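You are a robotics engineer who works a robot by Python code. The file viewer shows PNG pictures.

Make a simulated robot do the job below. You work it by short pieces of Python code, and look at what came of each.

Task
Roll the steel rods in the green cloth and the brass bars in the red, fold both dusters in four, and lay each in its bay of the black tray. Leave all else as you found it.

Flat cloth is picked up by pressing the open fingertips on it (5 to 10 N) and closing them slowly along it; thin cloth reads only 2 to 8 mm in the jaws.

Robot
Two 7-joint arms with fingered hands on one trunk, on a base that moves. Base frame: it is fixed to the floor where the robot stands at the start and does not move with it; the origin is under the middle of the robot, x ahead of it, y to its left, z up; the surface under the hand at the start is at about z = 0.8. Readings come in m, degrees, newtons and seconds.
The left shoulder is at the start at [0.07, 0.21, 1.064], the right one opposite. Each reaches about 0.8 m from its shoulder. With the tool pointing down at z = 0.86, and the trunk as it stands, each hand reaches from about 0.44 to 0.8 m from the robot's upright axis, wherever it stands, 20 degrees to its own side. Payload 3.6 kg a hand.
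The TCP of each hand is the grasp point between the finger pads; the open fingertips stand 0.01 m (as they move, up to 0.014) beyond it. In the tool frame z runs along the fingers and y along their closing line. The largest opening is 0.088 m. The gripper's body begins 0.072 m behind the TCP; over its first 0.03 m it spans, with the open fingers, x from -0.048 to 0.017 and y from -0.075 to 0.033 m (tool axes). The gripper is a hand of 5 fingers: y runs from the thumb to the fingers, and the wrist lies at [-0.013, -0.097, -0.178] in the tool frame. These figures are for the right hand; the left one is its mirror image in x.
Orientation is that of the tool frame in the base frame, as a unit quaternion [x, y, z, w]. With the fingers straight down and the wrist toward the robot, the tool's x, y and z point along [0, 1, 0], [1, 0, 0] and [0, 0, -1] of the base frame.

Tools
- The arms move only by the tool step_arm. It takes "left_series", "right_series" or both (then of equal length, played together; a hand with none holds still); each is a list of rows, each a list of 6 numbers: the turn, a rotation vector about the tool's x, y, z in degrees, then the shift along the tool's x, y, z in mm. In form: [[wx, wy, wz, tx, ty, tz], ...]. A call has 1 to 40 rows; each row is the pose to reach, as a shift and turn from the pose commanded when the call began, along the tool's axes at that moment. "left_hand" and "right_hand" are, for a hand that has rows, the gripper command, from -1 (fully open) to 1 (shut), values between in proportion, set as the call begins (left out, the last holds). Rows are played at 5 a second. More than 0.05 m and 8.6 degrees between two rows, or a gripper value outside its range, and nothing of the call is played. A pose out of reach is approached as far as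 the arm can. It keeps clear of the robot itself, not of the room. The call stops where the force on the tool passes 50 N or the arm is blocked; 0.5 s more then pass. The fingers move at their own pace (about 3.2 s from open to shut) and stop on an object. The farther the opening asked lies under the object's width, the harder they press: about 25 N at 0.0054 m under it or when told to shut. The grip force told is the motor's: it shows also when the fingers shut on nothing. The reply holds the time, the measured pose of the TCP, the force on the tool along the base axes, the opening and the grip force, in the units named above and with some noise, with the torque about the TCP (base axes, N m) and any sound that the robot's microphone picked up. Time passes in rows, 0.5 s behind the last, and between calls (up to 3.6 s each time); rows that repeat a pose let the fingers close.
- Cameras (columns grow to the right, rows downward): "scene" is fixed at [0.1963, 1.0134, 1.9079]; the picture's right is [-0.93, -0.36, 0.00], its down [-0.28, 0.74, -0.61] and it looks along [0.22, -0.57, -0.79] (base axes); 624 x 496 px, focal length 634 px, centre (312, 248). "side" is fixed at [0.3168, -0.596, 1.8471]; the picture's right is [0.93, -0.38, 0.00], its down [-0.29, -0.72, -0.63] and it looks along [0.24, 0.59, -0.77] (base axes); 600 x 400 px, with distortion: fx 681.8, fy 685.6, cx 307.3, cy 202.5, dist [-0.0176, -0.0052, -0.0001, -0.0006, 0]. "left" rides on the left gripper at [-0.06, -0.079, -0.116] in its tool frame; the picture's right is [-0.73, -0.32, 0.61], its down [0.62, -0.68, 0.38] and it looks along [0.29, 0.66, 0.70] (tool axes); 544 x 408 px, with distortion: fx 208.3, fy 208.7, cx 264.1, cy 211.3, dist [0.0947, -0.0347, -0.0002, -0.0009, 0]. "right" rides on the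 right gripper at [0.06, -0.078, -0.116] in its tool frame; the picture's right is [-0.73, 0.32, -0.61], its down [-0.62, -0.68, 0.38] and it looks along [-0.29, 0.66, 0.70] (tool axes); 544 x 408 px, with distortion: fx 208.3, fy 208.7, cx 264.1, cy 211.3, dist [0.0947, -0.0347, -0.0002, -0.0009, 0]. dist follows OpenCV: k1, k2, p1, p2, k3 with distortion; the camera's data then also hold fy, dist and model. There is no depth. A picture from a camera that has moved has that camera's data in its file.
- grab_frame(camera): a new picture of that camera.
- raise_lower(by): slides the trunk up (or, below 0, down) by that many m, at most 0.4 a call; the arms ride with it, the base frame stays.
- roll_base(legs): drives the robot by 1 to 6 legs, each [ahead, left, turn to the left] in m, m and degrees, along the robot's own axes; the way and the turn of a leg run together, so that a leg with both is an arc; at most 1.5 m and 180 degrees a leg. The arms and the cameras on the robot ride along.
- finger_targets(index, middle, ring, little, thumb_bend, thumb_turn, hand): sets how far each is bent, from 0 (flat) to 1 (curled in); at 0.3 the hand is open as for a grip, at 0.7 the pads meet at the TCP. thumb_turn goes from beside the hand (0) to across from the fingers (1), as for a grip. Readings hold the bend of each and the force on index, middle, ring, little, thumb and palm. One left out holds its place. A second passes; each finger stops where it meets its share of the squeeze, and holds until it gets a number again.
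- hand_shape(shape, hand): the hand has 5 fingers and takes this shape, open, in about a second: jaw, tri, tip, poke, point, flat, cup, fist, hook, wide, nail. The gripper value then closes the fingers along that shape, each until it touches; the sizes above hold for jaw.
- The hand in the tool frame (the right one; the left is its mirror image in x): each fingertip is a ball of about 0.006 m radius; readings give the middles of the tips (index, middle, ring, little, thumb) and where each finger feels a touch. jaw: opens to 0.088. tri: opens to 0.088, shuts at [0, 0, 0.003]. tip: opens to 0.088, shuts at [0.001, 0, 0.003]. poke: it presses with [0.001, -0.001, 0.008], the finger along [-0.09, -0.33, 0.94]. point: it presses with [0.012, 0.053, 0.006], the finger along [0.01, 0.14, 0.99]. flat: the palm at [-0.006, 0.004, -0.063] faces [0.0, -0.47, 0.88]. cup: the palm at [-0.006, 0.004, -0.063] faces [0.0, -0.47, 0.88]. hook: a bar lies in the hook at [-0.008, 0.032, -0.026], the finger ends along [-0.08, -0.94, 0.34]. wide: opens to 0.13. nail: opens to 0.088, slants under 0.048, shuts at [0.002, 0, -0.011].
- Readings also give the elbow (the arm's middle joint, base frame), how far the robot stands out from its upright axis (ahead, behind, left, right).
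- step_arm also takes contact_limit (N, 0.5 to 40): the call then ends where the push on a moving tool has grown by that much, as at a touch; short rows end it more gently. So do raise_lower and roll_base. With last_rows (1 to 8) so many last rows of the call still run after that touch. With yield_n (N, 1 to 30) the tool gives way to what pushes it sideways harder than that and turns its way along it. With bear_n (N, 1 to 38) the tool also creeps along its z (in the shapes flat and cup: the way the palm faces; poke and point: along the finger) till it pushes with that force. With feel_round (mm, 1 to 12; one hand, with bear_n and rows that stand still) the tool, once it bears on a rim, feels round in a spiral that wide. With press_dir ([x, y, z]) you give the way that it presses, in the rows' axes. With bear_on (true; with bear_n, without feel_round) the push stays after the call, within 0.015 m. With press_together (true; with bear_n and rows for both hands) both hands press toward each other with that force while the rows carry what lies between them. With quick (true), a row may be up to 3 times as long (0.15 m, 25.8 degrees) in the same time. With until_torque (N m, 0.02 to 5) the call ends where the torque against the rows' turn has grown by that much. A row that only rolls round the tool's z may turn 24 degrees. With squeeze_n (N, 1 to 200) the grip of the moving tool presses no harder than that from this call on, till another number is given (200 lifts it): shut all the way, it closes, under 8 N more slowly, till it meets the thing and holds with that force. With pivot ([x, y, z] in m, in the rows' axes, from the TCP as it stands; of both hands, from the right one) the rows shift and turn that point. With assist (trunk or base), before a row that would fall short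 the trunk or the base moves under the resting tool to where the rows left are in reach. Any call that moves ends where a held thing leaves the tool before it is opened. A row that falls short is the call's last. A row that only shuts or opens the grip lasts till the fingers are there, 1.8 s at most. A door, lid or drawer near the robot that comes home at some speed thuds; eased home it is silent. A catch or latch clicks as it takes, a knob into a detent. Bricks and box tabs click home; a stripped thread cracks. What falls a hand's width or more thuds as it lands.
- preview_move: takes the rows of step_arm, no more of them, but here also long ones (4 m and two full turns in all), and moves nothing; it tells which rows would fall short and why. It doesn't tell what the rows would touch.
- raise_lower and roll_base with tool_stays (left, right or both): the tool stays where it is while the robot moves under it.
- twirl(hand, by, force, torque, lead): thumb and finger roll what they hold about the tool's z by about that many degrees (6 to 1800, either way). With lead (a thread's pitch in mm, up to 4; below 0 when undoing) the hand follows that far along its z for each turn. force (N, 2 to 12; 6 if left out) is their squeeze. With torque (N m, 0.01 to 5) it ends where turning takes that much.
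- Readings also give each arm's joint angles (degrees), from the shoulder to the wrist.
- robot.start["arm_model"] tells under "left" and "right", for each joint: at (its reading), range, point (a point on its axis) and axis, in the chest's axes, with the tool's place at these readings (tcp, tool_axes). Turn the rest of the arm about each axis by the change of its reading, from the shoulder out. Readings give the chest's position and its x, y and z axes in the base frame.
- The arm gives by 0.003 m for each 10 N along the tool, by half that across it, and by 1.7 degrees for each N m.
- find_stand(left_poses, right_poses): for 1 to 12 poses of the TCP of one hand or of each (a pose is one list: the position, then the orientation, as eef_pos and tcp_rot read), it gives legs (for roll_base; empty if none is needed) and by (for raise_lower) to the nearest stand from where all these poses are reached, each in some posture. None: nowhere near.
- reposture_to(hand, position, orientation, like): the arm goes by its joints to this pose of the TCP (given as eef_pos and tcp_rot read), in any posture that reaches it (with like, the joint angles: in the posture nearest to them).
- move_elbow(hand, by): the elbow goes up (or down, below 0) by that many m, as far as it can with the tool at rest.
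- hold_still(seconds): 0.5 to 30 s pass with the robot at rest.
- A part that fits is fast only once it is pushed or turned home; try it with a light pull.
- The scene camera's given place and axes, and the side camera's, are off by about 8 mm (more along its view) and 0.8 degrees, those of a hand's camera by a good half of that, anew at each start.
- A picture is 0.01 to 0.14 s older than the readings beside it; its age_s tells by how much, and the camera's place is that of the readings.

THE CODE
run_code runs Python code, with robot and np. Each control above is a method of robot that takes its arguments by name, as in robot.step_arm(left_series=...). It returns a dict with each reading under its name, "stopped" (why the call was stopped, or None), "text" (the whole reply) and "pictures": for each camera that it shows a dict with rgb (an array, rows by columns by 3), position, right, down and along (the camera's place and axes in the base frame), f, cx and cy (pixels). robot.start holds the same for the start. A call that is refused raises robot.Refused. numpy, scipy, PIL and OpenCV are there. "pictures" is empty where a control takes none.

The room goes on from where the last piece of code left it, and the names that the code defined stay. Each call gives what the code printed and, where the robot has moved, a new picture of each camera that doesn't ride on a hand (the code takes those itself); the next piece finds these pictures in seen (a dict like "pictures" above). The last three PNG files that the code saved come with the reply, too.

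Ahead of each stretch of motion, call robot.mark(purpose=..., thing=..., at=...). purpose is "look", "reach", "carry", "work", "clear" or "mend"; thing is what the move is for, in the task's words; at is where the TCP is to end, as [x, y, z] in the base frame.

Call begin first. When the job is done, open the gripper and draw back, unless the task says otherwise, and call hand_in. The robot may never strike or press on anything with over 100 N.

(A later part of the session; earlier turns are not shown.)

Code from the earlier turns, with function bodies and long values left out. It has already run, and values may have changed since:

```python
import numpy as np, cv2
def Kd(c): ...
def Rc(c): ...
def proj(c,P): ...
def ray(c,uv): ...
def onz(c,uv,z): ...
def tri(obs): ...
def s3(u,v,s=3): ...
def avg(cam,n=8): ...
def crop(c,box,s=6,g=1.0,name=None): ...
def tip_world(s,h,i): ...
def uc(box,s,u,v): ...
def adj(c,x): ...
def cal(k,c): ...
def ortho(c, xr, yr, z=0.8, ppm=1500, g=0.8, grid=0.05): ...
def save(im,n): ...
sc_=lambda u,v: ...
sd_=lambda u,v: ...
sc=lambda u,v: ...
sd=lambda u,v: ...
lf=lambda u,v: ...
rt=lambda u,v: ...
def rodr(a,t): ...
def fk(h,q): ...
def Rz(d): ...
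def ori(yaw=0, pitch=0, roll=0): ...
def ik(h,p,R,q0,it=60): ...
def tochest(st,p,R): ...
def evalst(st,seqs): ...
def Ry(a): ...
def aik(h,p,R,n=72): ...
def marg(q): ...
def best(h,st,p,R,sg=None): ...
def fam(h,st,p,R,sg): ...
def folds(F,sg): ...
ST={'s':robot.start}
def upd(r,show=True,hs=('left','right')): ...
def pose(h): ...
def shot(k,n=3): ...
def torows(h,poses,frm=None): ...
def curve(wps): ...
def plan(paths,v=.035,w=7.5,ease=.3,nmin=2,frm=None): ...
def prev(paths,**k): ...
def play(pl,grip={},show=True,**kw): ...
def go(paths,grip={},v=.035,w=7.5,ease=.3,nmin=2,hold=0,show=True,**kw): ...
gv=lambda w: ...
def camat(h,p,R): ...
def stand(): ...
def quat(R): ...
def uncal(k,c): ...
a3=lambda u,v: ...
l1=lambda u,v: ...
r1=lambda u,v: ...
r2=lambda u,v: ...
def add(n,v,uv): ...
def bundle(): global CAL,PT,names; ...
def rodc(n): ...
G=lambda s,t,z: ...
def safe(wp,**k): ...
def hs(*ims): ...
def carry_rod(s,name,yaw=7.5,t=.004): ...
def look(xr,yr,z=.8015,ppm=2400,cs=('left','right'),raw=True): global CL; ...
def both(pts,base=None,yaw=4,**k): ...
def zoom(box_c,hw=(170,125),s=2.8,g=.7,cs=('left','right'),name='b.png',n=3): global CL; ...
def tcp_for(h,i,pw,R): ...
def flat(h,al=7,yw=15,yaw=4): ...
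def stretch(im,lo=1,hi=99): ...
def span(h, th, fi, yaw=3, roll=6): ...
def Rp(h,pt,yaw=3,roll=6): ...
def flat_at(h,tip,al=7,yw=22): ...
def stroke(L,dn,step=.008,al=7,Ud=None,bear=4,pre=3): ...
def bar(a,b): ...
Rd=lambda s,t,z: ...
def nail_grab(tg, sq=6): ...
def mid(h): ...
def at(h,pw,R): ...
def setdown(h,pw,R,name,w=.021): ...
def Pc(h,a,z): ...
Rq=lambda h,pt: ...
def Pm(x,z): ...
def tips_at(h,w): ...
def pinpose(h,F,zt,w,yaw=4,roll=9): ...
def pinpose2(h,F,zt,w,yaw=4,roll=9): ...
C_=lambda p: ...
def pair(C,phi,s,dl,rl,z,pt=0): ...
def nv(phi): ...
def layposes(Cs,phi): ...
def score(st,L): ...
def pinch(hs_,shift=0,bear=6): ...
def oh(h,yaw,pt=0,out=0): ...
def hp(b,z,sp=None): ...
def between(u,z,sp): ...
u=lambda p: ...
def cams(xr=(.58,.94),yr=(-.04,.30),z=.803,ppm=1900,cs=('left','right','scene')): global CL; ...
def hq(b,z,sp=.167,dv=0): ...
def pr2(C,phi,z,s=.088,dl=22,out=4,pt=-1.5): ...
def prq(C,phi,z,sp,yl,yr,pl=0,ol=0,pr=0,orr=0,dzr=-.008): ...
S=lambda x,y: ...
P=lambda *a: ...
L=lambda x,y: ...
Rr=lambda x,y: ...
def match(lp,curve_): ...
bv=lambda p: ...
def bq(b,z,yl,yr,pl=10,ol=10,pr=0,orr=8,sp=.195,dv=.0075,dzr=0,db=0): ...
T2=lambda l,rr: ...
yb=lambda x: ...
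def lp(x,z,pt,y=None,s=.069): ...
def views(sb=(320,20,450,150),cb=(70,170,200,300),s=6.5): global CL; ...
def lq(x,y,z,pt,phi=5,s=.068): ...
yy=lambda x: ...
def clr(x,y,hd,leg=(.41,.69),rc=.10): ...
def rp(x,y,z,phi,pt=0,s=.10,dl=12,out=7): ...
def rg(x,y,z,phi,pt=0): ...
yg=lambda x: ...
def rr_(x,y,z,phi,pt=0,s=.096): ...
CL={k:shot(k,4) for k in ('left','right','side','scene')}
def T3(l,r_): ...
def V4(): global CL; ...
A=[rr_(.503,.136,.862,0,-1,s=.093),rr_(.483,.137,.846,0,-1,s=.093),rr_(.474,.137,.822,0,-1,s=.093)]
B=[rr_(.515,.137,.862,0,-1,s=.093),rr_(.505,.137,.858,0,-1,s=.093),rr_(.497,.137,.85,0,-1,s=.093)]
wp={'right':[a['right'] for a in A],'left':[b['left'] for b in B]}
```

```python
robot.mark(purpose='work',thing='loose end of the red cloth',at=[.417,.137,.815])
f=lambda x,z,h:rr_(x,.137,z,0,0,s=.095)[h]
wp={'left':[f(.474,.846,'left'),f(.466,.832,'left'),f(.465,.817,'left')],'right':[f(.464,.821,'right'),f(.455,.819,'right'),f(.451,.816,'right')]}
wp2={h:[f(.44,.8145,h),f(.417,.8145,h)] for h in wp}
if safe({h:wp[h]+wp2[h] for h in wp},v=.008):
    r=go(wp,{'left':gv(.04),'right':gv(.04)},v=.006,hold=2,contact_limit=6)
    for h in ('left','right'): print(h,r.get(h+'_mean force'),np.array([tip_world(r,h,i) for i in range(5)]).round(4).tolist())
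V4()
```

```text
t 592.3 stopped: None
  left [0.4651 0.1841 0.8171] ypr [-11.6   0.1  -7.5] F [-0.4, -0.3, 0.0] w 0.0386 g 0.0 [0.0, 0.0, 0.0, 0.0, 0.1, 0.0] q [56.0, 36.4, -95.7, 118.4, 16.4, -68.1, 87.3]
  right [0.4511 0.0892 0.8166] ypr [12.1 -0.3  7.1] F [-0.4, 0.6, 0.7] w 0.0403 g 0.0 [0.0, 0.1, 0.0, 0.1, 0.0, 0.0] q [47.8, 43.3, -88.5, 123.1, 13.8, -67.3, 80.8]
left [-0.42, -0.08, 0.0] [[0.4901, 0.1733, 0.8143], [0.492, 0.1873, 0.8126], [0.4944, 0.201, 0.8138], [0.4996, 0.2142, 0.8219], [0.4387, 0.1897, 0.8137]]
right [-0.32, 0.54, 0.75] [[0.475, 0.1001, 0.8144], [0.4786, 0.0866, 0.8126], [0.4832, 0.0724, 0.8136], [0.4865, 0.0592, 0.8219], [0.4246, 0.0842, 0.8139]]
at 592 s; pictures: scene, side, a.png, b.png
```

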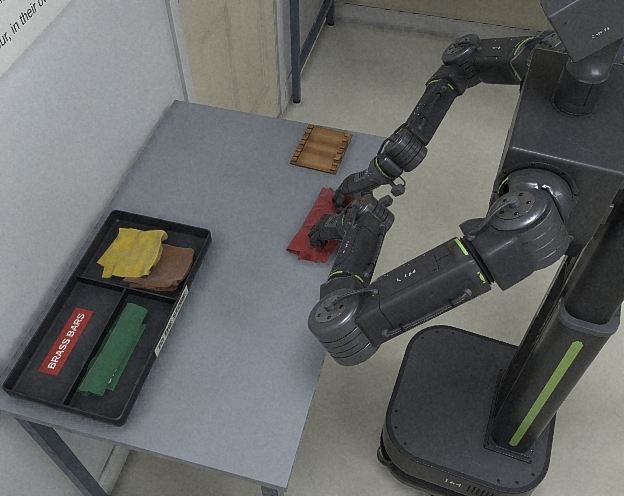

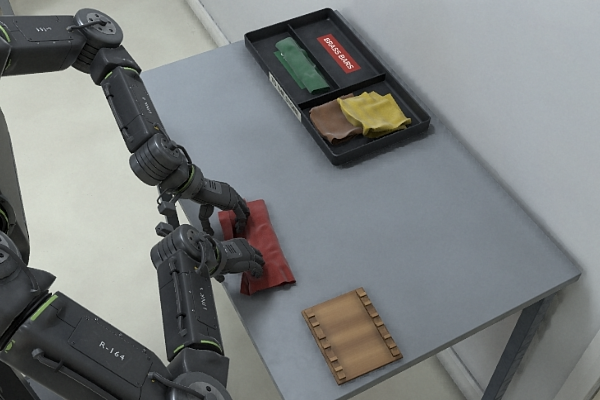

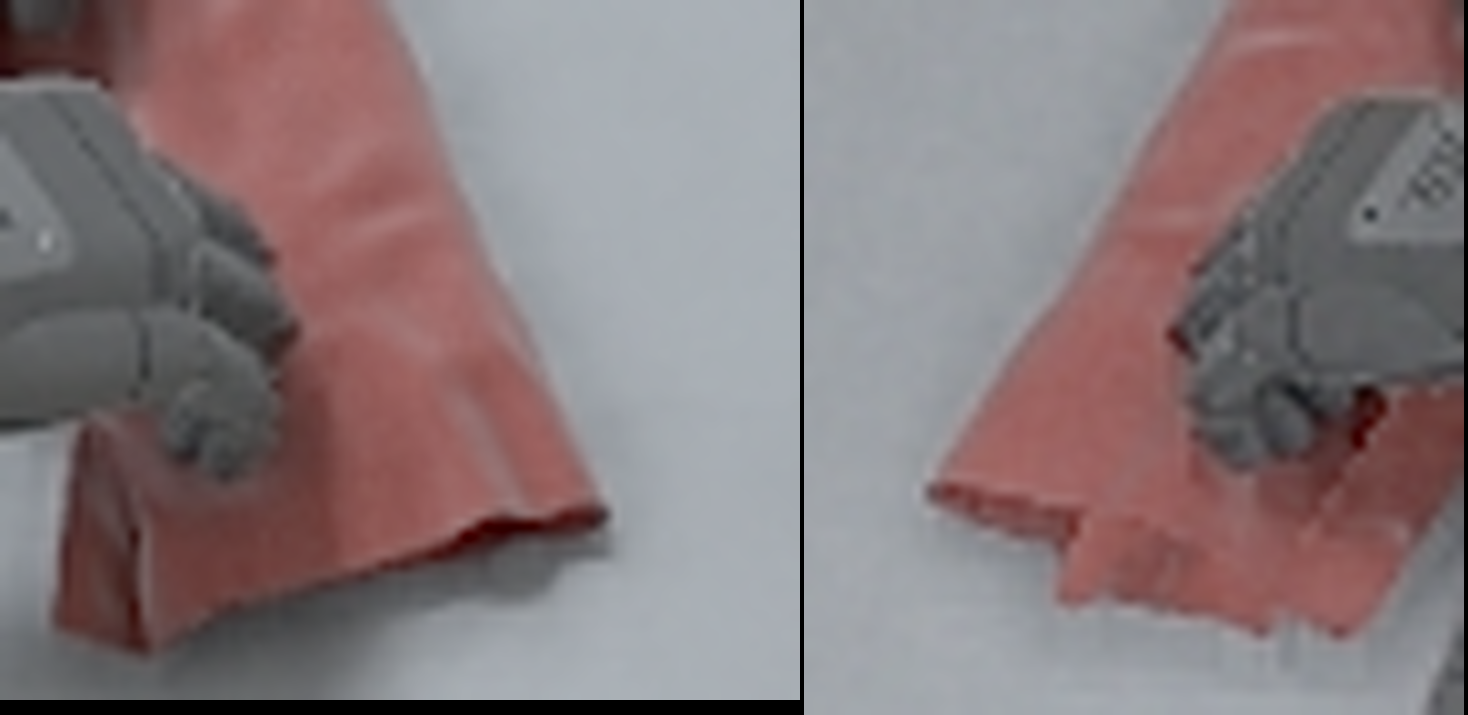

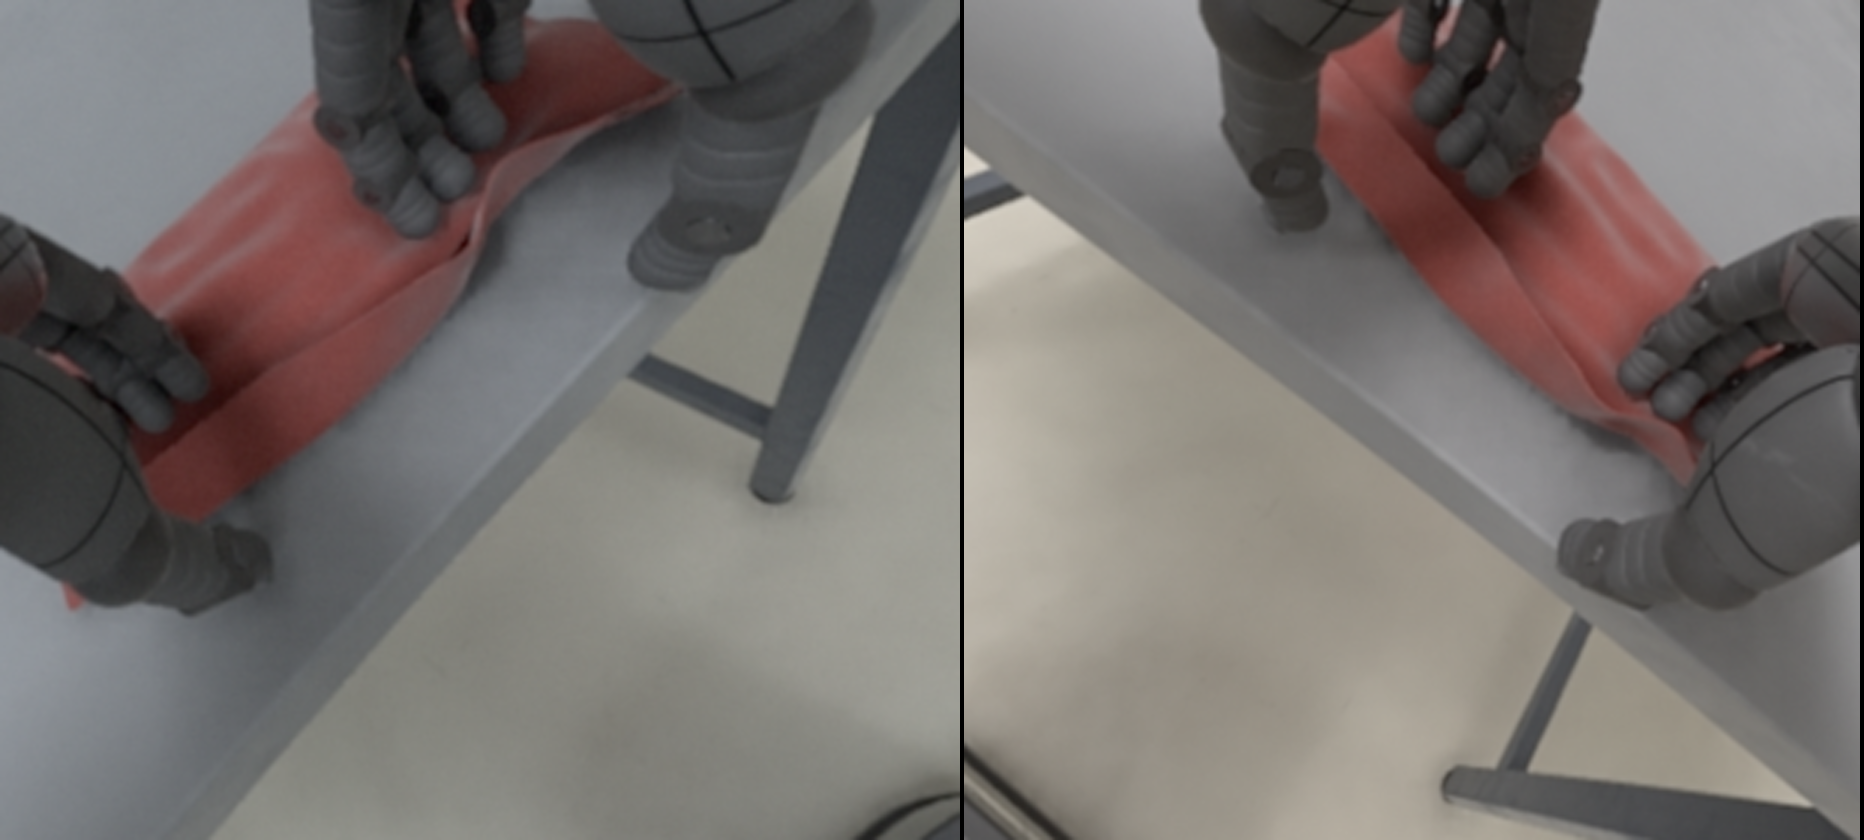

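```python
wp={'left':[f(.457,.8135,'left'),f(.44,.8125,'left'),f(.412,.8125,'left')],'right':[f(.445,.8135,'right'),f(.432,.8125,'right'),f(.41,.8125,'right')]}
if safe(wp,v=.007):
    r=go(wp,v=.007,hold=2)
    for h in ('left','right'): print(h,r.get(h+'_mean force'),np.array([tip_world(r,h,i) for i in range(5)]).round(4).tolist())
CL={k:shot(k,4) for k in ('left','right','side','scene')}
save(hs(crop(CL['side'],(200,185,310,305),6.5,.6),crop(CL['scene'],(270,170,370,280),7,.6)),'a.png')
save(hs(*[crop(CL[k],(0,0,544,408),1.75,.75) for k in('left','right')]),'b.png')
```

```text
t 595.0 stopped: None
  left [0.4117 0.1844 0.8123] ypr [-12.1  -0.1  -6.8] F [0.3, 0.5, 0.5] w 0.0386 g 0.0 [0.0, 0.0, 0.0, 0.0, 0.1, 0.0] q [52.0, 37.2, -98.7, 126.0, 9.2, -74.8, 91.2]
  right [0.4101 0.0897 0.8126] ypr [12.   0.2  7. ] F [-0.6, 0.1, 0.6] w 0.0403 g 0.0 [0.0, 0.0, 0.0, 0.0, 0.1, 0.1] q [43.6, 44.4, -89.8, 128.7, 8.5, -71.6, 83.3]
left [0.36, 0.18, 0.42] [[0.4366, 0.1733, 0.8095], [0.4386, 0.1874, 0.808], [0.4412, 0.2011, 0.8093], [0.4465, 0.2141, 0.8175], [0.3853, 0.1903, 0.8088]]
right [-0.53, 0.22, 0.51] [[0.434, 0.1005, 0.8102], [0.4375, 0.087, 0.8083], [0.4421, 0.0728, 0.8094], [0.4455, 0.0597, 0.8177], [0.3835, 0.0848, 0.8102]]
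at 595 s; pictures: scene, side, a.png, b.png
```

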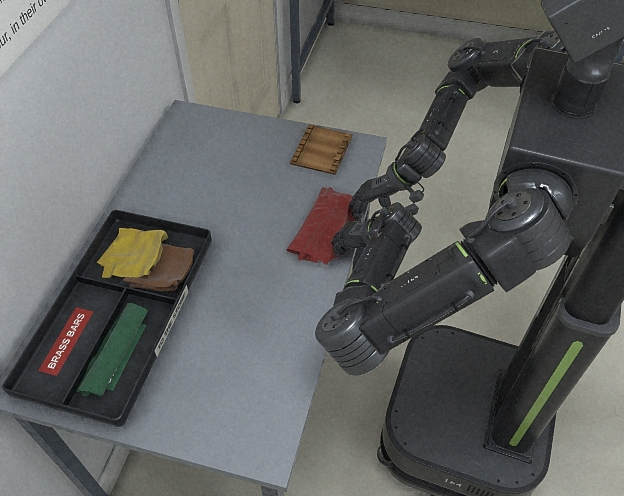

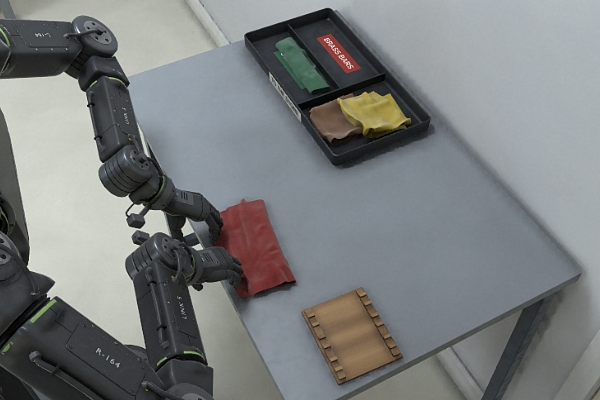

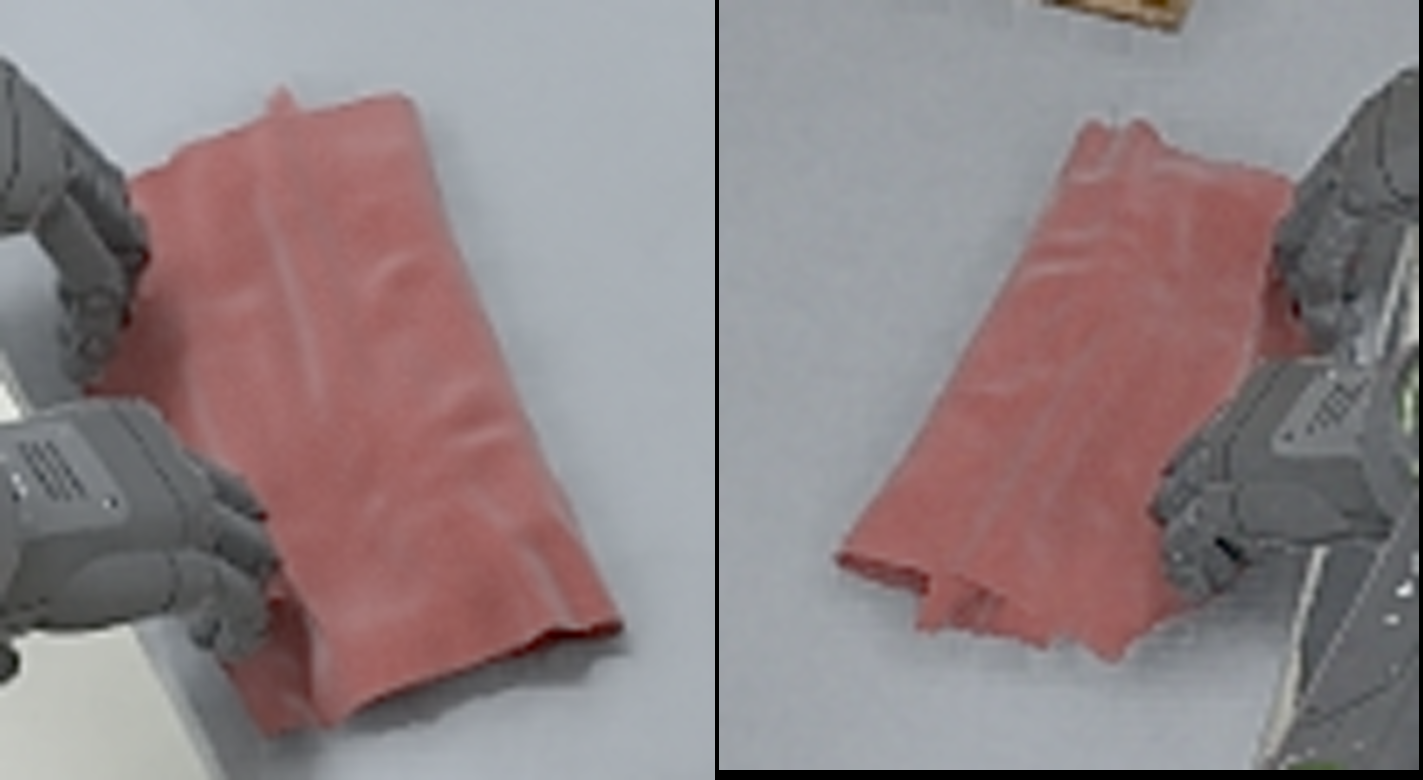

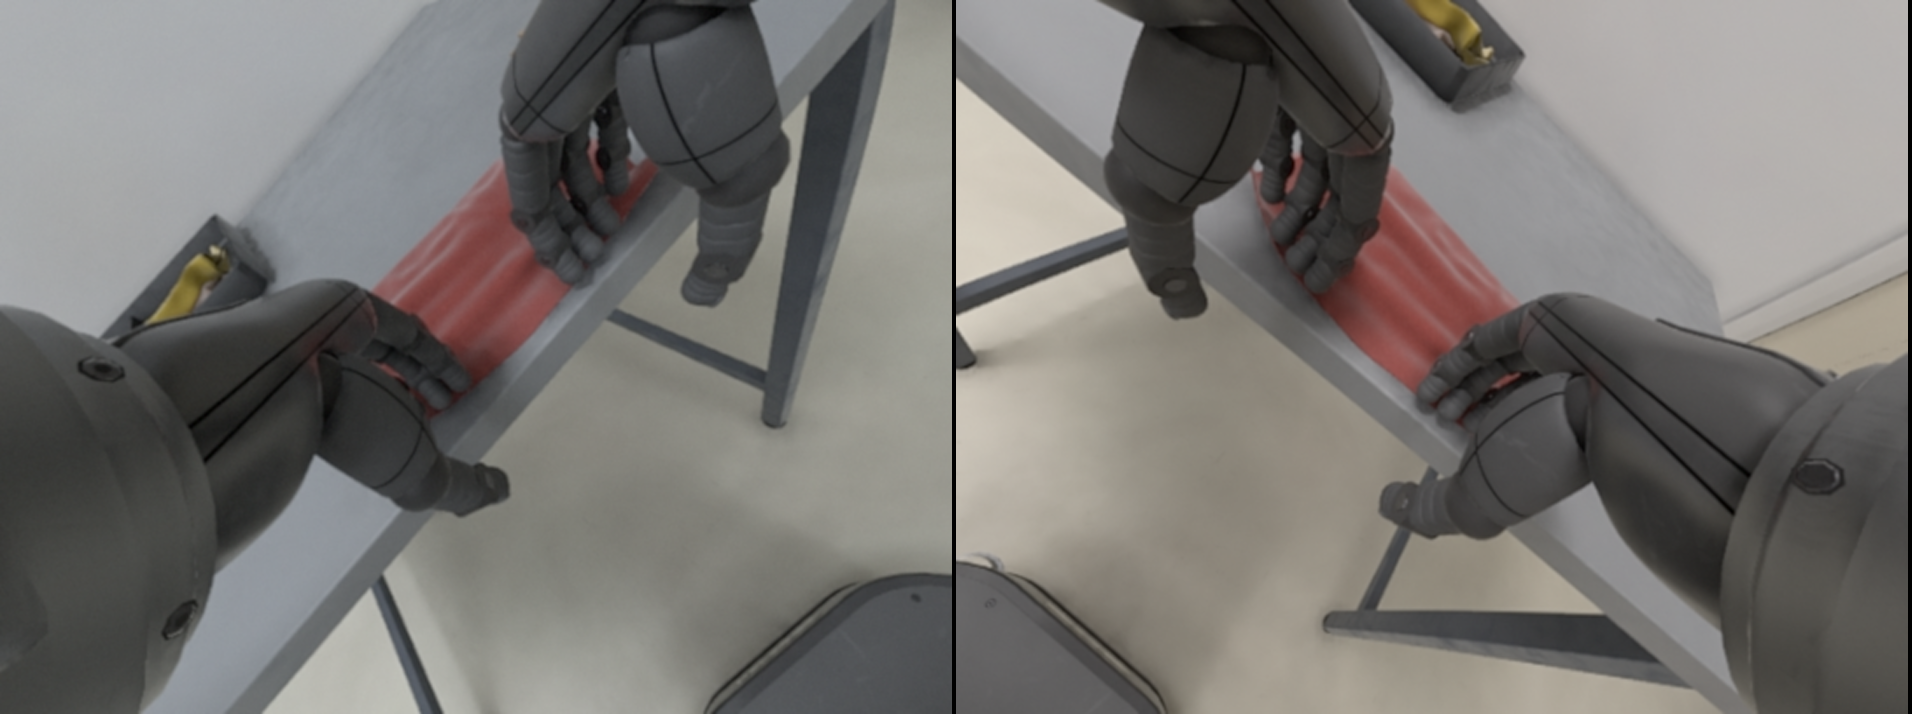

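```python
robot.mark(purpose='reach',thing='red cloth with the brass bars',at=[.49,.136,.84])
PH=-3
a=rr_(.425,.137,.835,0,-4,s=.094);b=rr_(.46,.136,.848,-2,-13,s=.093);c=rr_(.487,.136,.84,PH,-19,s=.093)
wp={h:[a[h],b[h],c[h]] for h in a}
if safe(wp,v=.015):
    r=go(wp,{'left':gv(.03),'right':gv(.03)},v=.015,hold=2)
    for h in ('left','right'): print(h,r.get(h+'_mean force'),np.array([tip_world(r,h,i) for i in range(5)]).round(4).tolist())
CL={k:shot(k,4) for k in ('left','right','side','scene')}
save(hs(*[ortho(CL[k],(.41,.57),(.01,.27),z=.808,ppm=3500,grid=.02) for k in ('side','scene')]),'a.png')
save(hs(*[crop(CL[k],(0,0,544,408),1.75,.75) for k in('left','right')]),'b.png')
```

```text
t 597.1 stopped: None
  left [0.4898 0.1823 0.8401] ypr [-12.6 -18.7  -7.2] F [0.5, 0.2, 1.1] w 0.0314 g 0.2 [0.0, 0.1, 0.1, 0.1, 0.1, 0.1] q [52.3, 38.4, -97.2, 120.5, -8.9, -66.6, 94.2]
  right [0.4849 0.0894 0.8402] ypr [  6.8 -19.    7.4] F [-0.5, -0.4, -0.3] w 0.0297 g 0.0 [0.1, 0.0, 0.0, 0.1, 0.1, 0.0] q [42.1, 43.1, -87.5, 123.6, -12.2, -68.8, 90.8]
left [0.65, -0.05, 0.78] [[0.5085, 0.1726, 0.8447], [0.5126, 0.1867, 0.8429], [0.5165, 0.2, 0.8442], [0.5167, 0.2149, 0.8528], [0.4698, 0.1866, 0.8315]]
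right [-0.57, -0.16, -0.1] [[0.5052, 0.0973, 0.8438], [0.5061, 0.0835, 0.8436], [0.5088, 0.0695, 0.8443], [0.509, 0.0549, 0.8529], [0.4653, 0.0876, 0.831]]
at 597 s; pictures: scene, side, a.png, b.png
```

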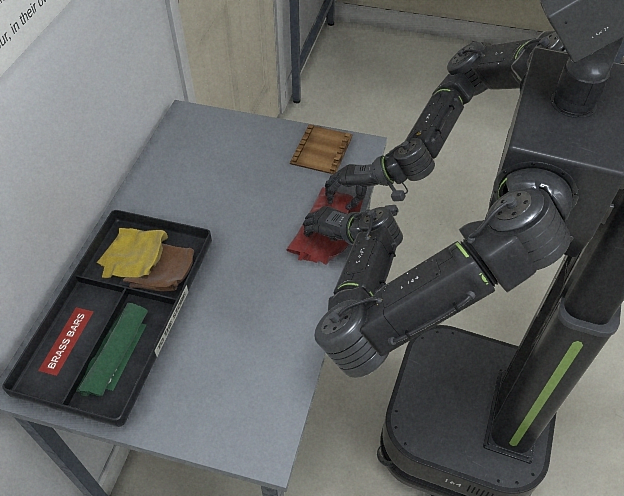

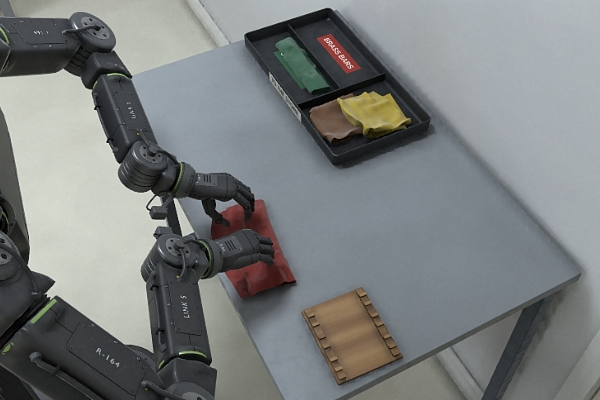

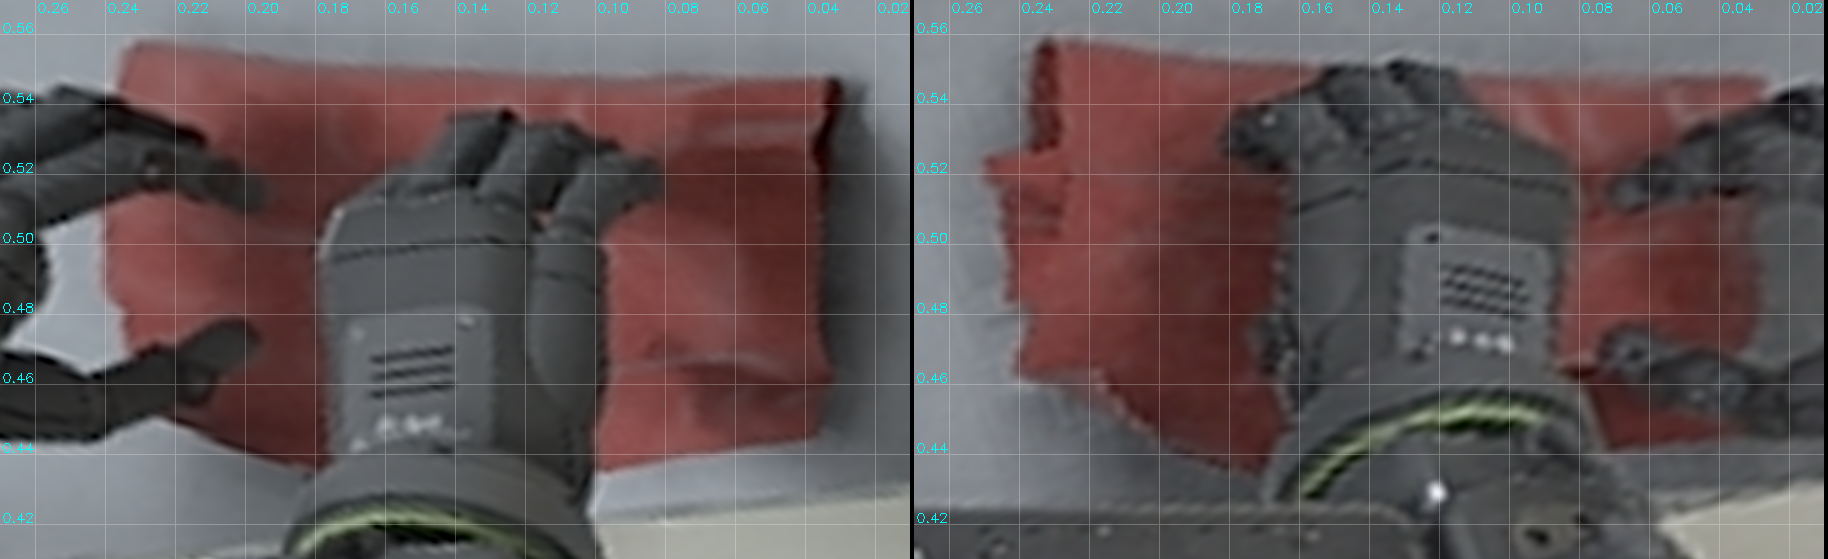

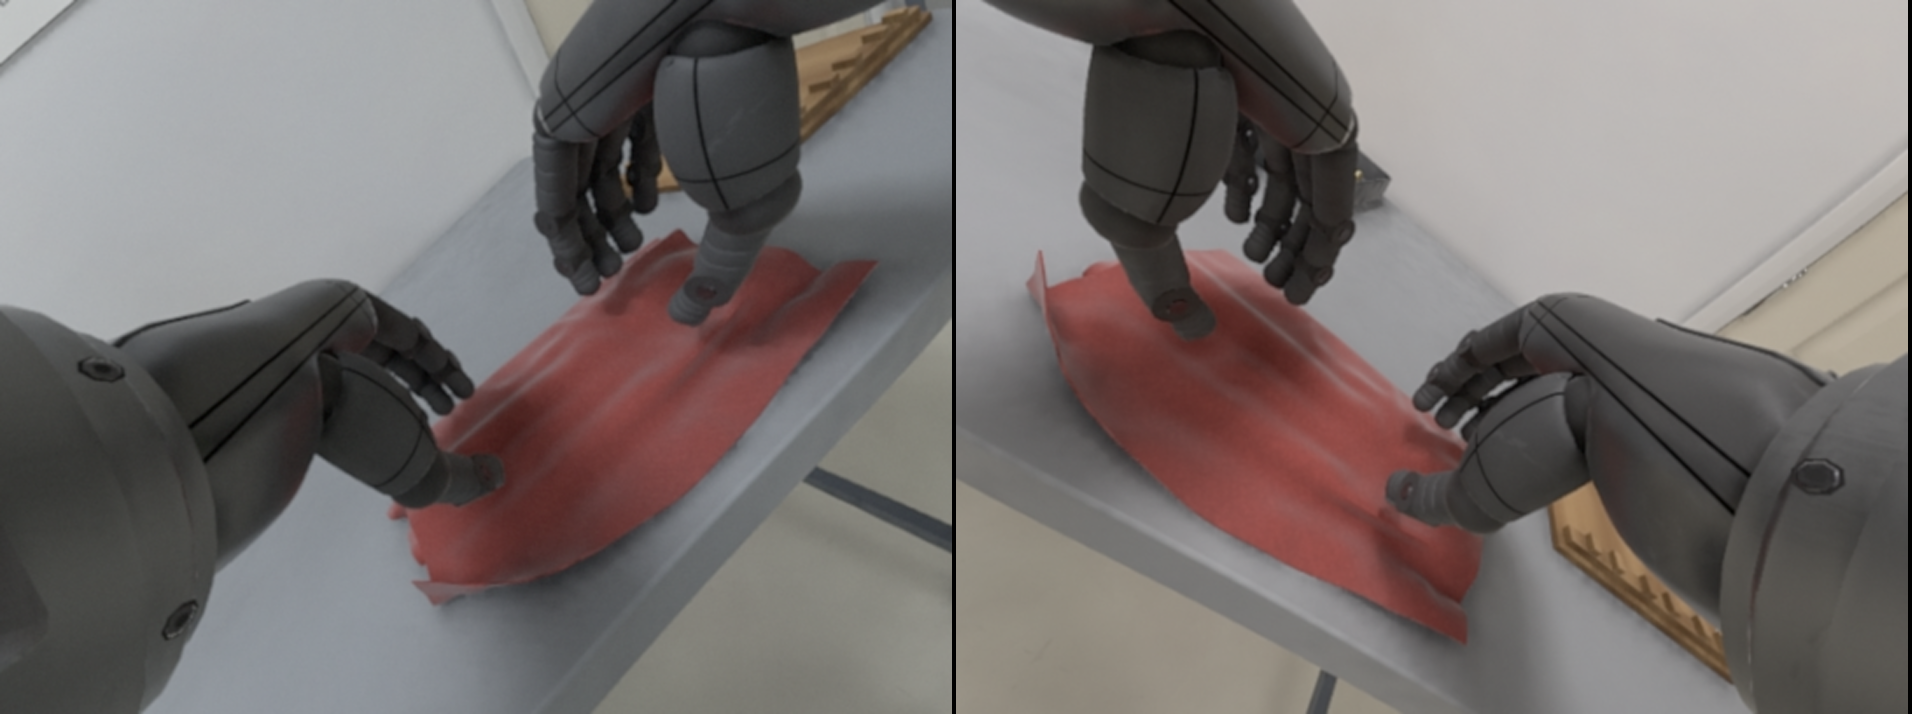

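```python
a=rr_(.487,.136,.826,PH,-23,s=.093);b=rr_(.49,.136,.820,PH,-24,s=.093);c=rr_(.498,.136,.8195,PH,-24,s=.093);d=rr_(.508,.136,.820,PH,-24,s=.093)
wp={h:[a[h],b[h],c[h],d[h]] for h in a}
if safe(wp,v=.006):
    r=go(wp,v=.006,hold=2,contact_limit=6)
    for h in ('left','right'): print(h,r.get(h+'_mean force'),np.array([tip_world(r,h,i) for i in range(5)]).round(4).tolist())
def V5(sb=(235,235,315,305),cb=(275,210,335,275)):
    global CL
    CL={k:shot(k,4) for k in ('left','right','side','scene')}
    save(hs(crop(CL['side'],sb,10,.6),crop(CL['scene'],cb,11,.6)),'a.png')
    save(hs(crop(CL['left'],(200,90,520,370),3,.7),crop(CL['right'],(30,90,350,390),2.8,.7)),'b.png')
V5()
```

```text
t 600.3 stopped: None
  left [0.51   0.1822 0.8202] ypr [-11.9 -23.8  -8.1] F [0.1, -0.5, 0.5] w 0.0314 g 0.1 [0.0, 0.0, 0.0, 0.0, 0.1, 0.1] q [49.5, 37.3, -97.6, 113.9, -18.5, -62.0, 99.5]
  right [0.5055 0.0894 0.8194] ypr [  5.8 -23.6   7.8] F [-1.3, 0.0, -0.6] w 0.0297 g 0.1 [0.1, 0.0, 0.1, 0.0, 0.1, 0.0] q [40.3, 41.2, -88.3, 116.7, -20.5, -64.5, 95.7]
left [0.1, -0.39, 0.49] [[0.5283, 0.1728, 0.8267], [0.5325, 0.1869, 0.8247], [0.5362, 0.2002, 0.826], [0.5355, 0.2154, 0.834], [0.4908, 0.186, 0.8098]]
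right [-1.42, -0.09, -0.51] [[0.5255, 0.097, 0.8247], [0.5263, 0.0832, 0.8244], [0.5288, 0.0691, 0.825], [0.5281, 0.0543, 0.8334], [0.4866, 0.088, 0.8087]]
at 600 s; pictures: scene, side, a.png, b.png
```

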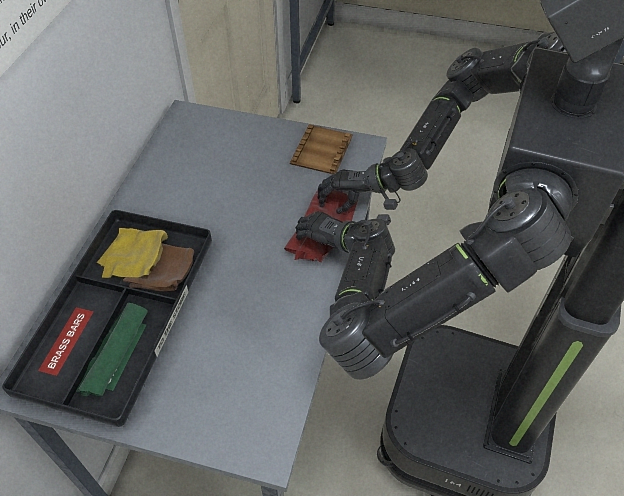

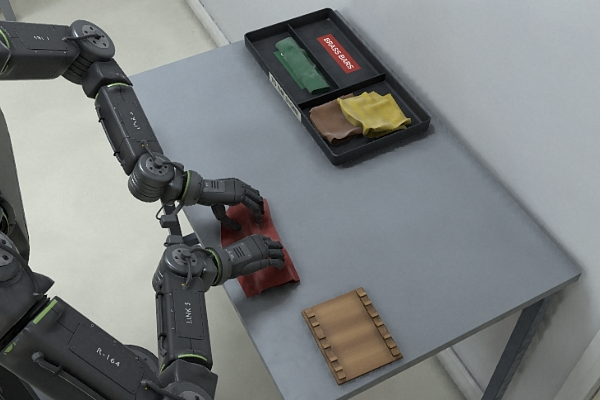

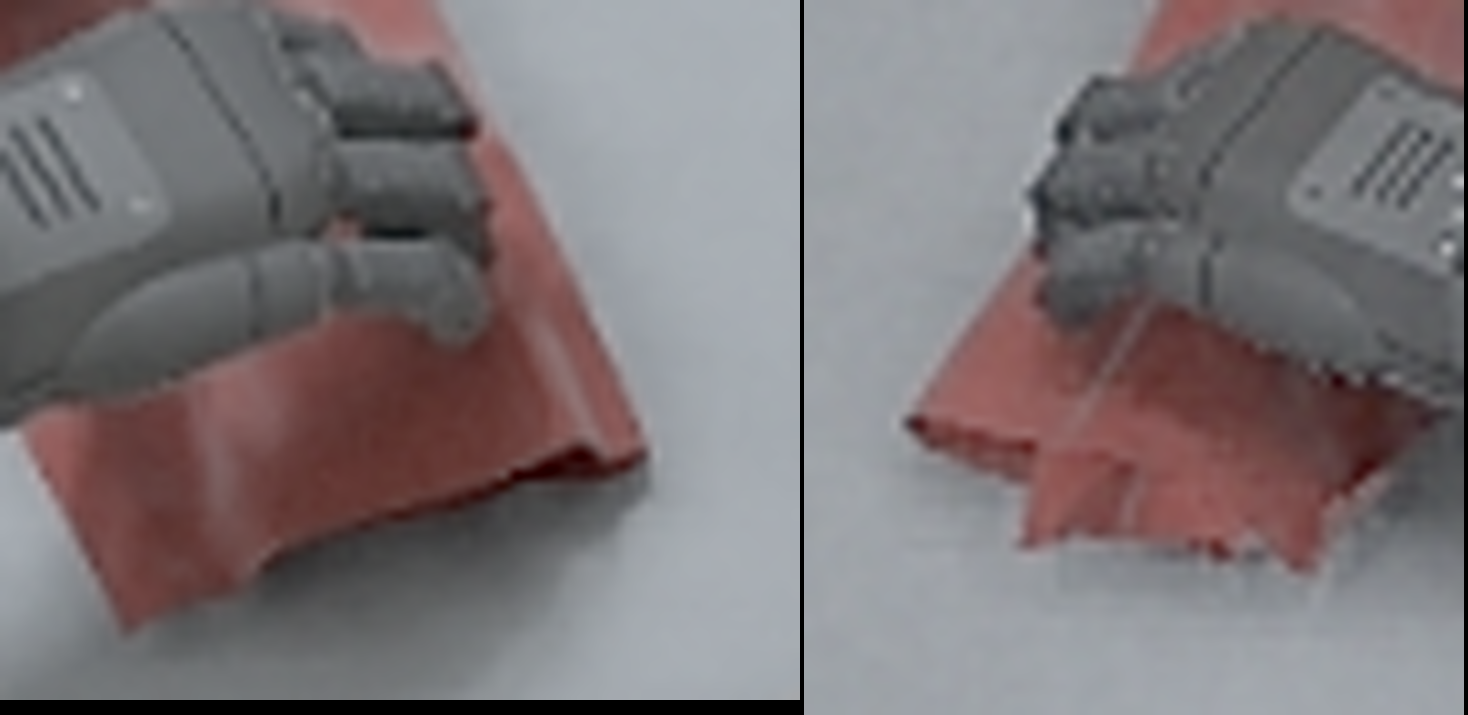

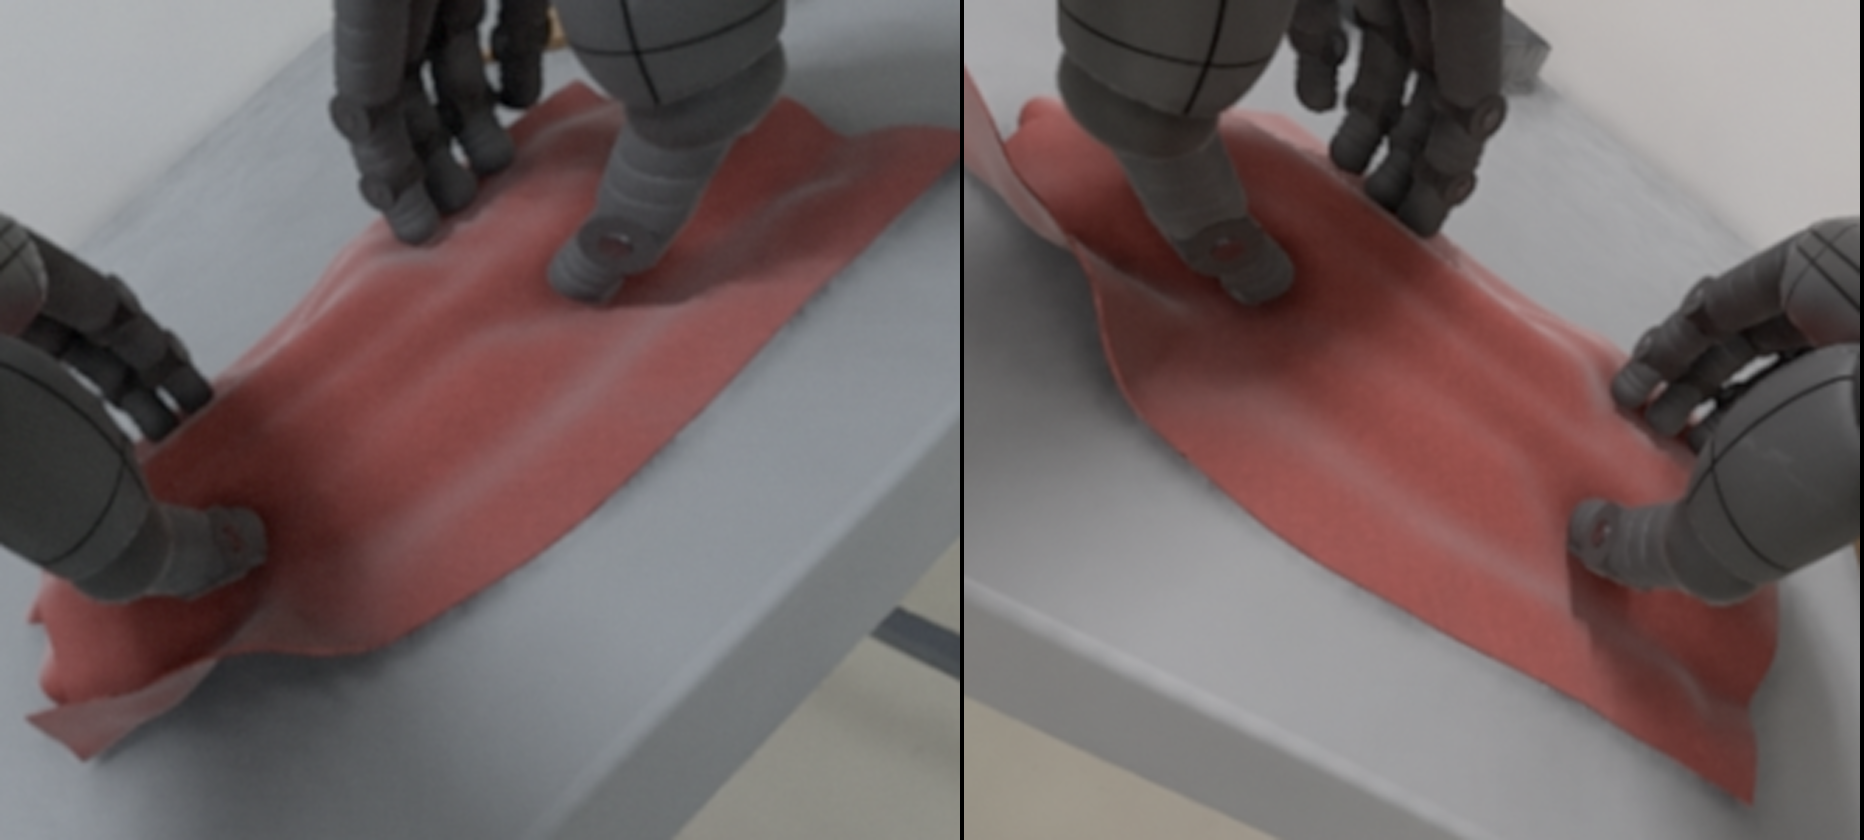

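```python
pl={}
for h,dz in (('left',-.0015),('right',-.0005)):
    p,R=pose(h);pl[h]=[(p+P(d,0,dz),R) for d in [.002,.005,.008,.010,.011,.011,.011]]
r=play(pl,contact_limit=3.5)
for h in ('left','right'): print(h,r.get(h+'_mean force'),r[h+'_touch'],np.array([tip_world(r,h,i) for i in range(5)]).round(4).tolist())
V5()
```

```text
t 602.1 stopped: None
  left [0.5206 0.1825 0.8194] ypr [-11.9 -23.8  -8.1] F [-1.2, 0.4, 3.0] w 0.0283 g 0.1 [0.1, 0.1, 0.0, 0.1, 0.0, 0.1] q [50.0, 36.8, -96.9, 111.9, -17.4, -60.2, 99.2]
  right [0.5159 0.0899 0.8194] ypr [  5.8 -23.6   7.8] F [-2.3, -0.5, 0.4] w 0.03 g 0.0 [0.0, 0.0, 0.1, 0.1, 0.0, 0.0] q [41.0, 40.6, -87.6, 114.9, -19.3, -63.1, 95.3]
Traceback (most recent call last):
  File "code226", line 5, in <module>
    for h in ('left','right'): print(h,r.get(h+'_mean force'),r[h+'_touch'],np.array([tip_world(r,h,i) for i in range(5)]).round(4).tolist())
                                                              ~^^^^^^^^^^^^
KeyError: 'left_touch'
at 602 s; pictures: scene, side
```

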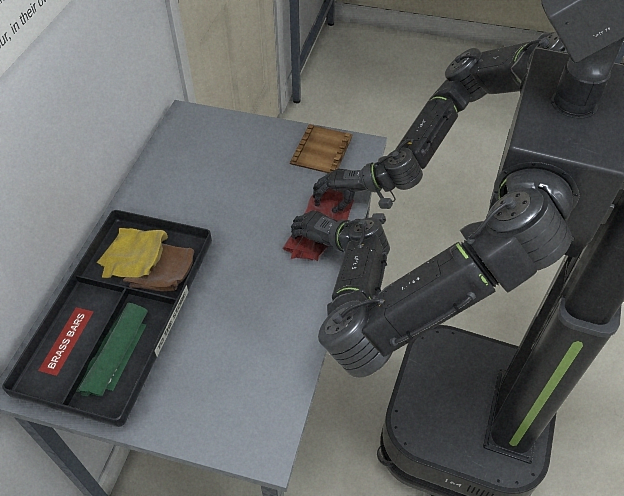

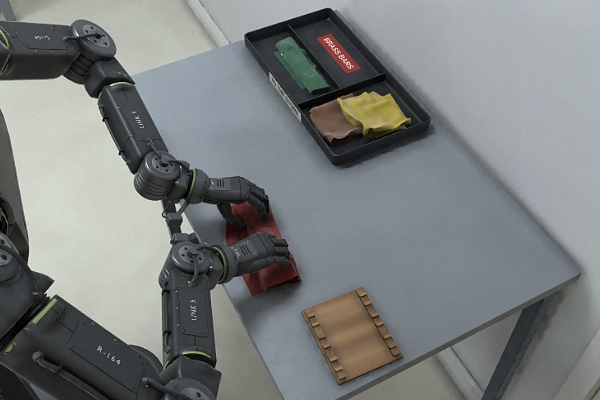

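```python
r=ST['s']
for h in ('left','right'): print(h,r.get(h+'_mean force'),r.get(h+'_touch'),r[h+'_ft_torque'],np.array([tip_world(r,h,i) for i in range(5)]).round(4).tolist())
V5()
```

```text
left [-0.86, 0.15, 2.41] None [-0.01, 0.12, -0.03] [[0.5389, 0.1731, 0.8259], [0.5431, 0.1872, 0.8239], [0.5468, 0.2005, 0.8252], [0.5461, 0.2157, 0.8332], [0.5021, 0.1857, 0.8079]]
right [-2.06, -0.55, 0.19] None [0.05, -0.11, -0.02] [[0.5359, 0.0975, 0.8247], [0.5367, 0.0837, 0.8244], [0.5392, 0.0696, 0.825], [0.5385, 0.0548, 0.8334], [0.4967, 0.088, 0.8087]]
at 602 s; pictures: a.png, b.png
```

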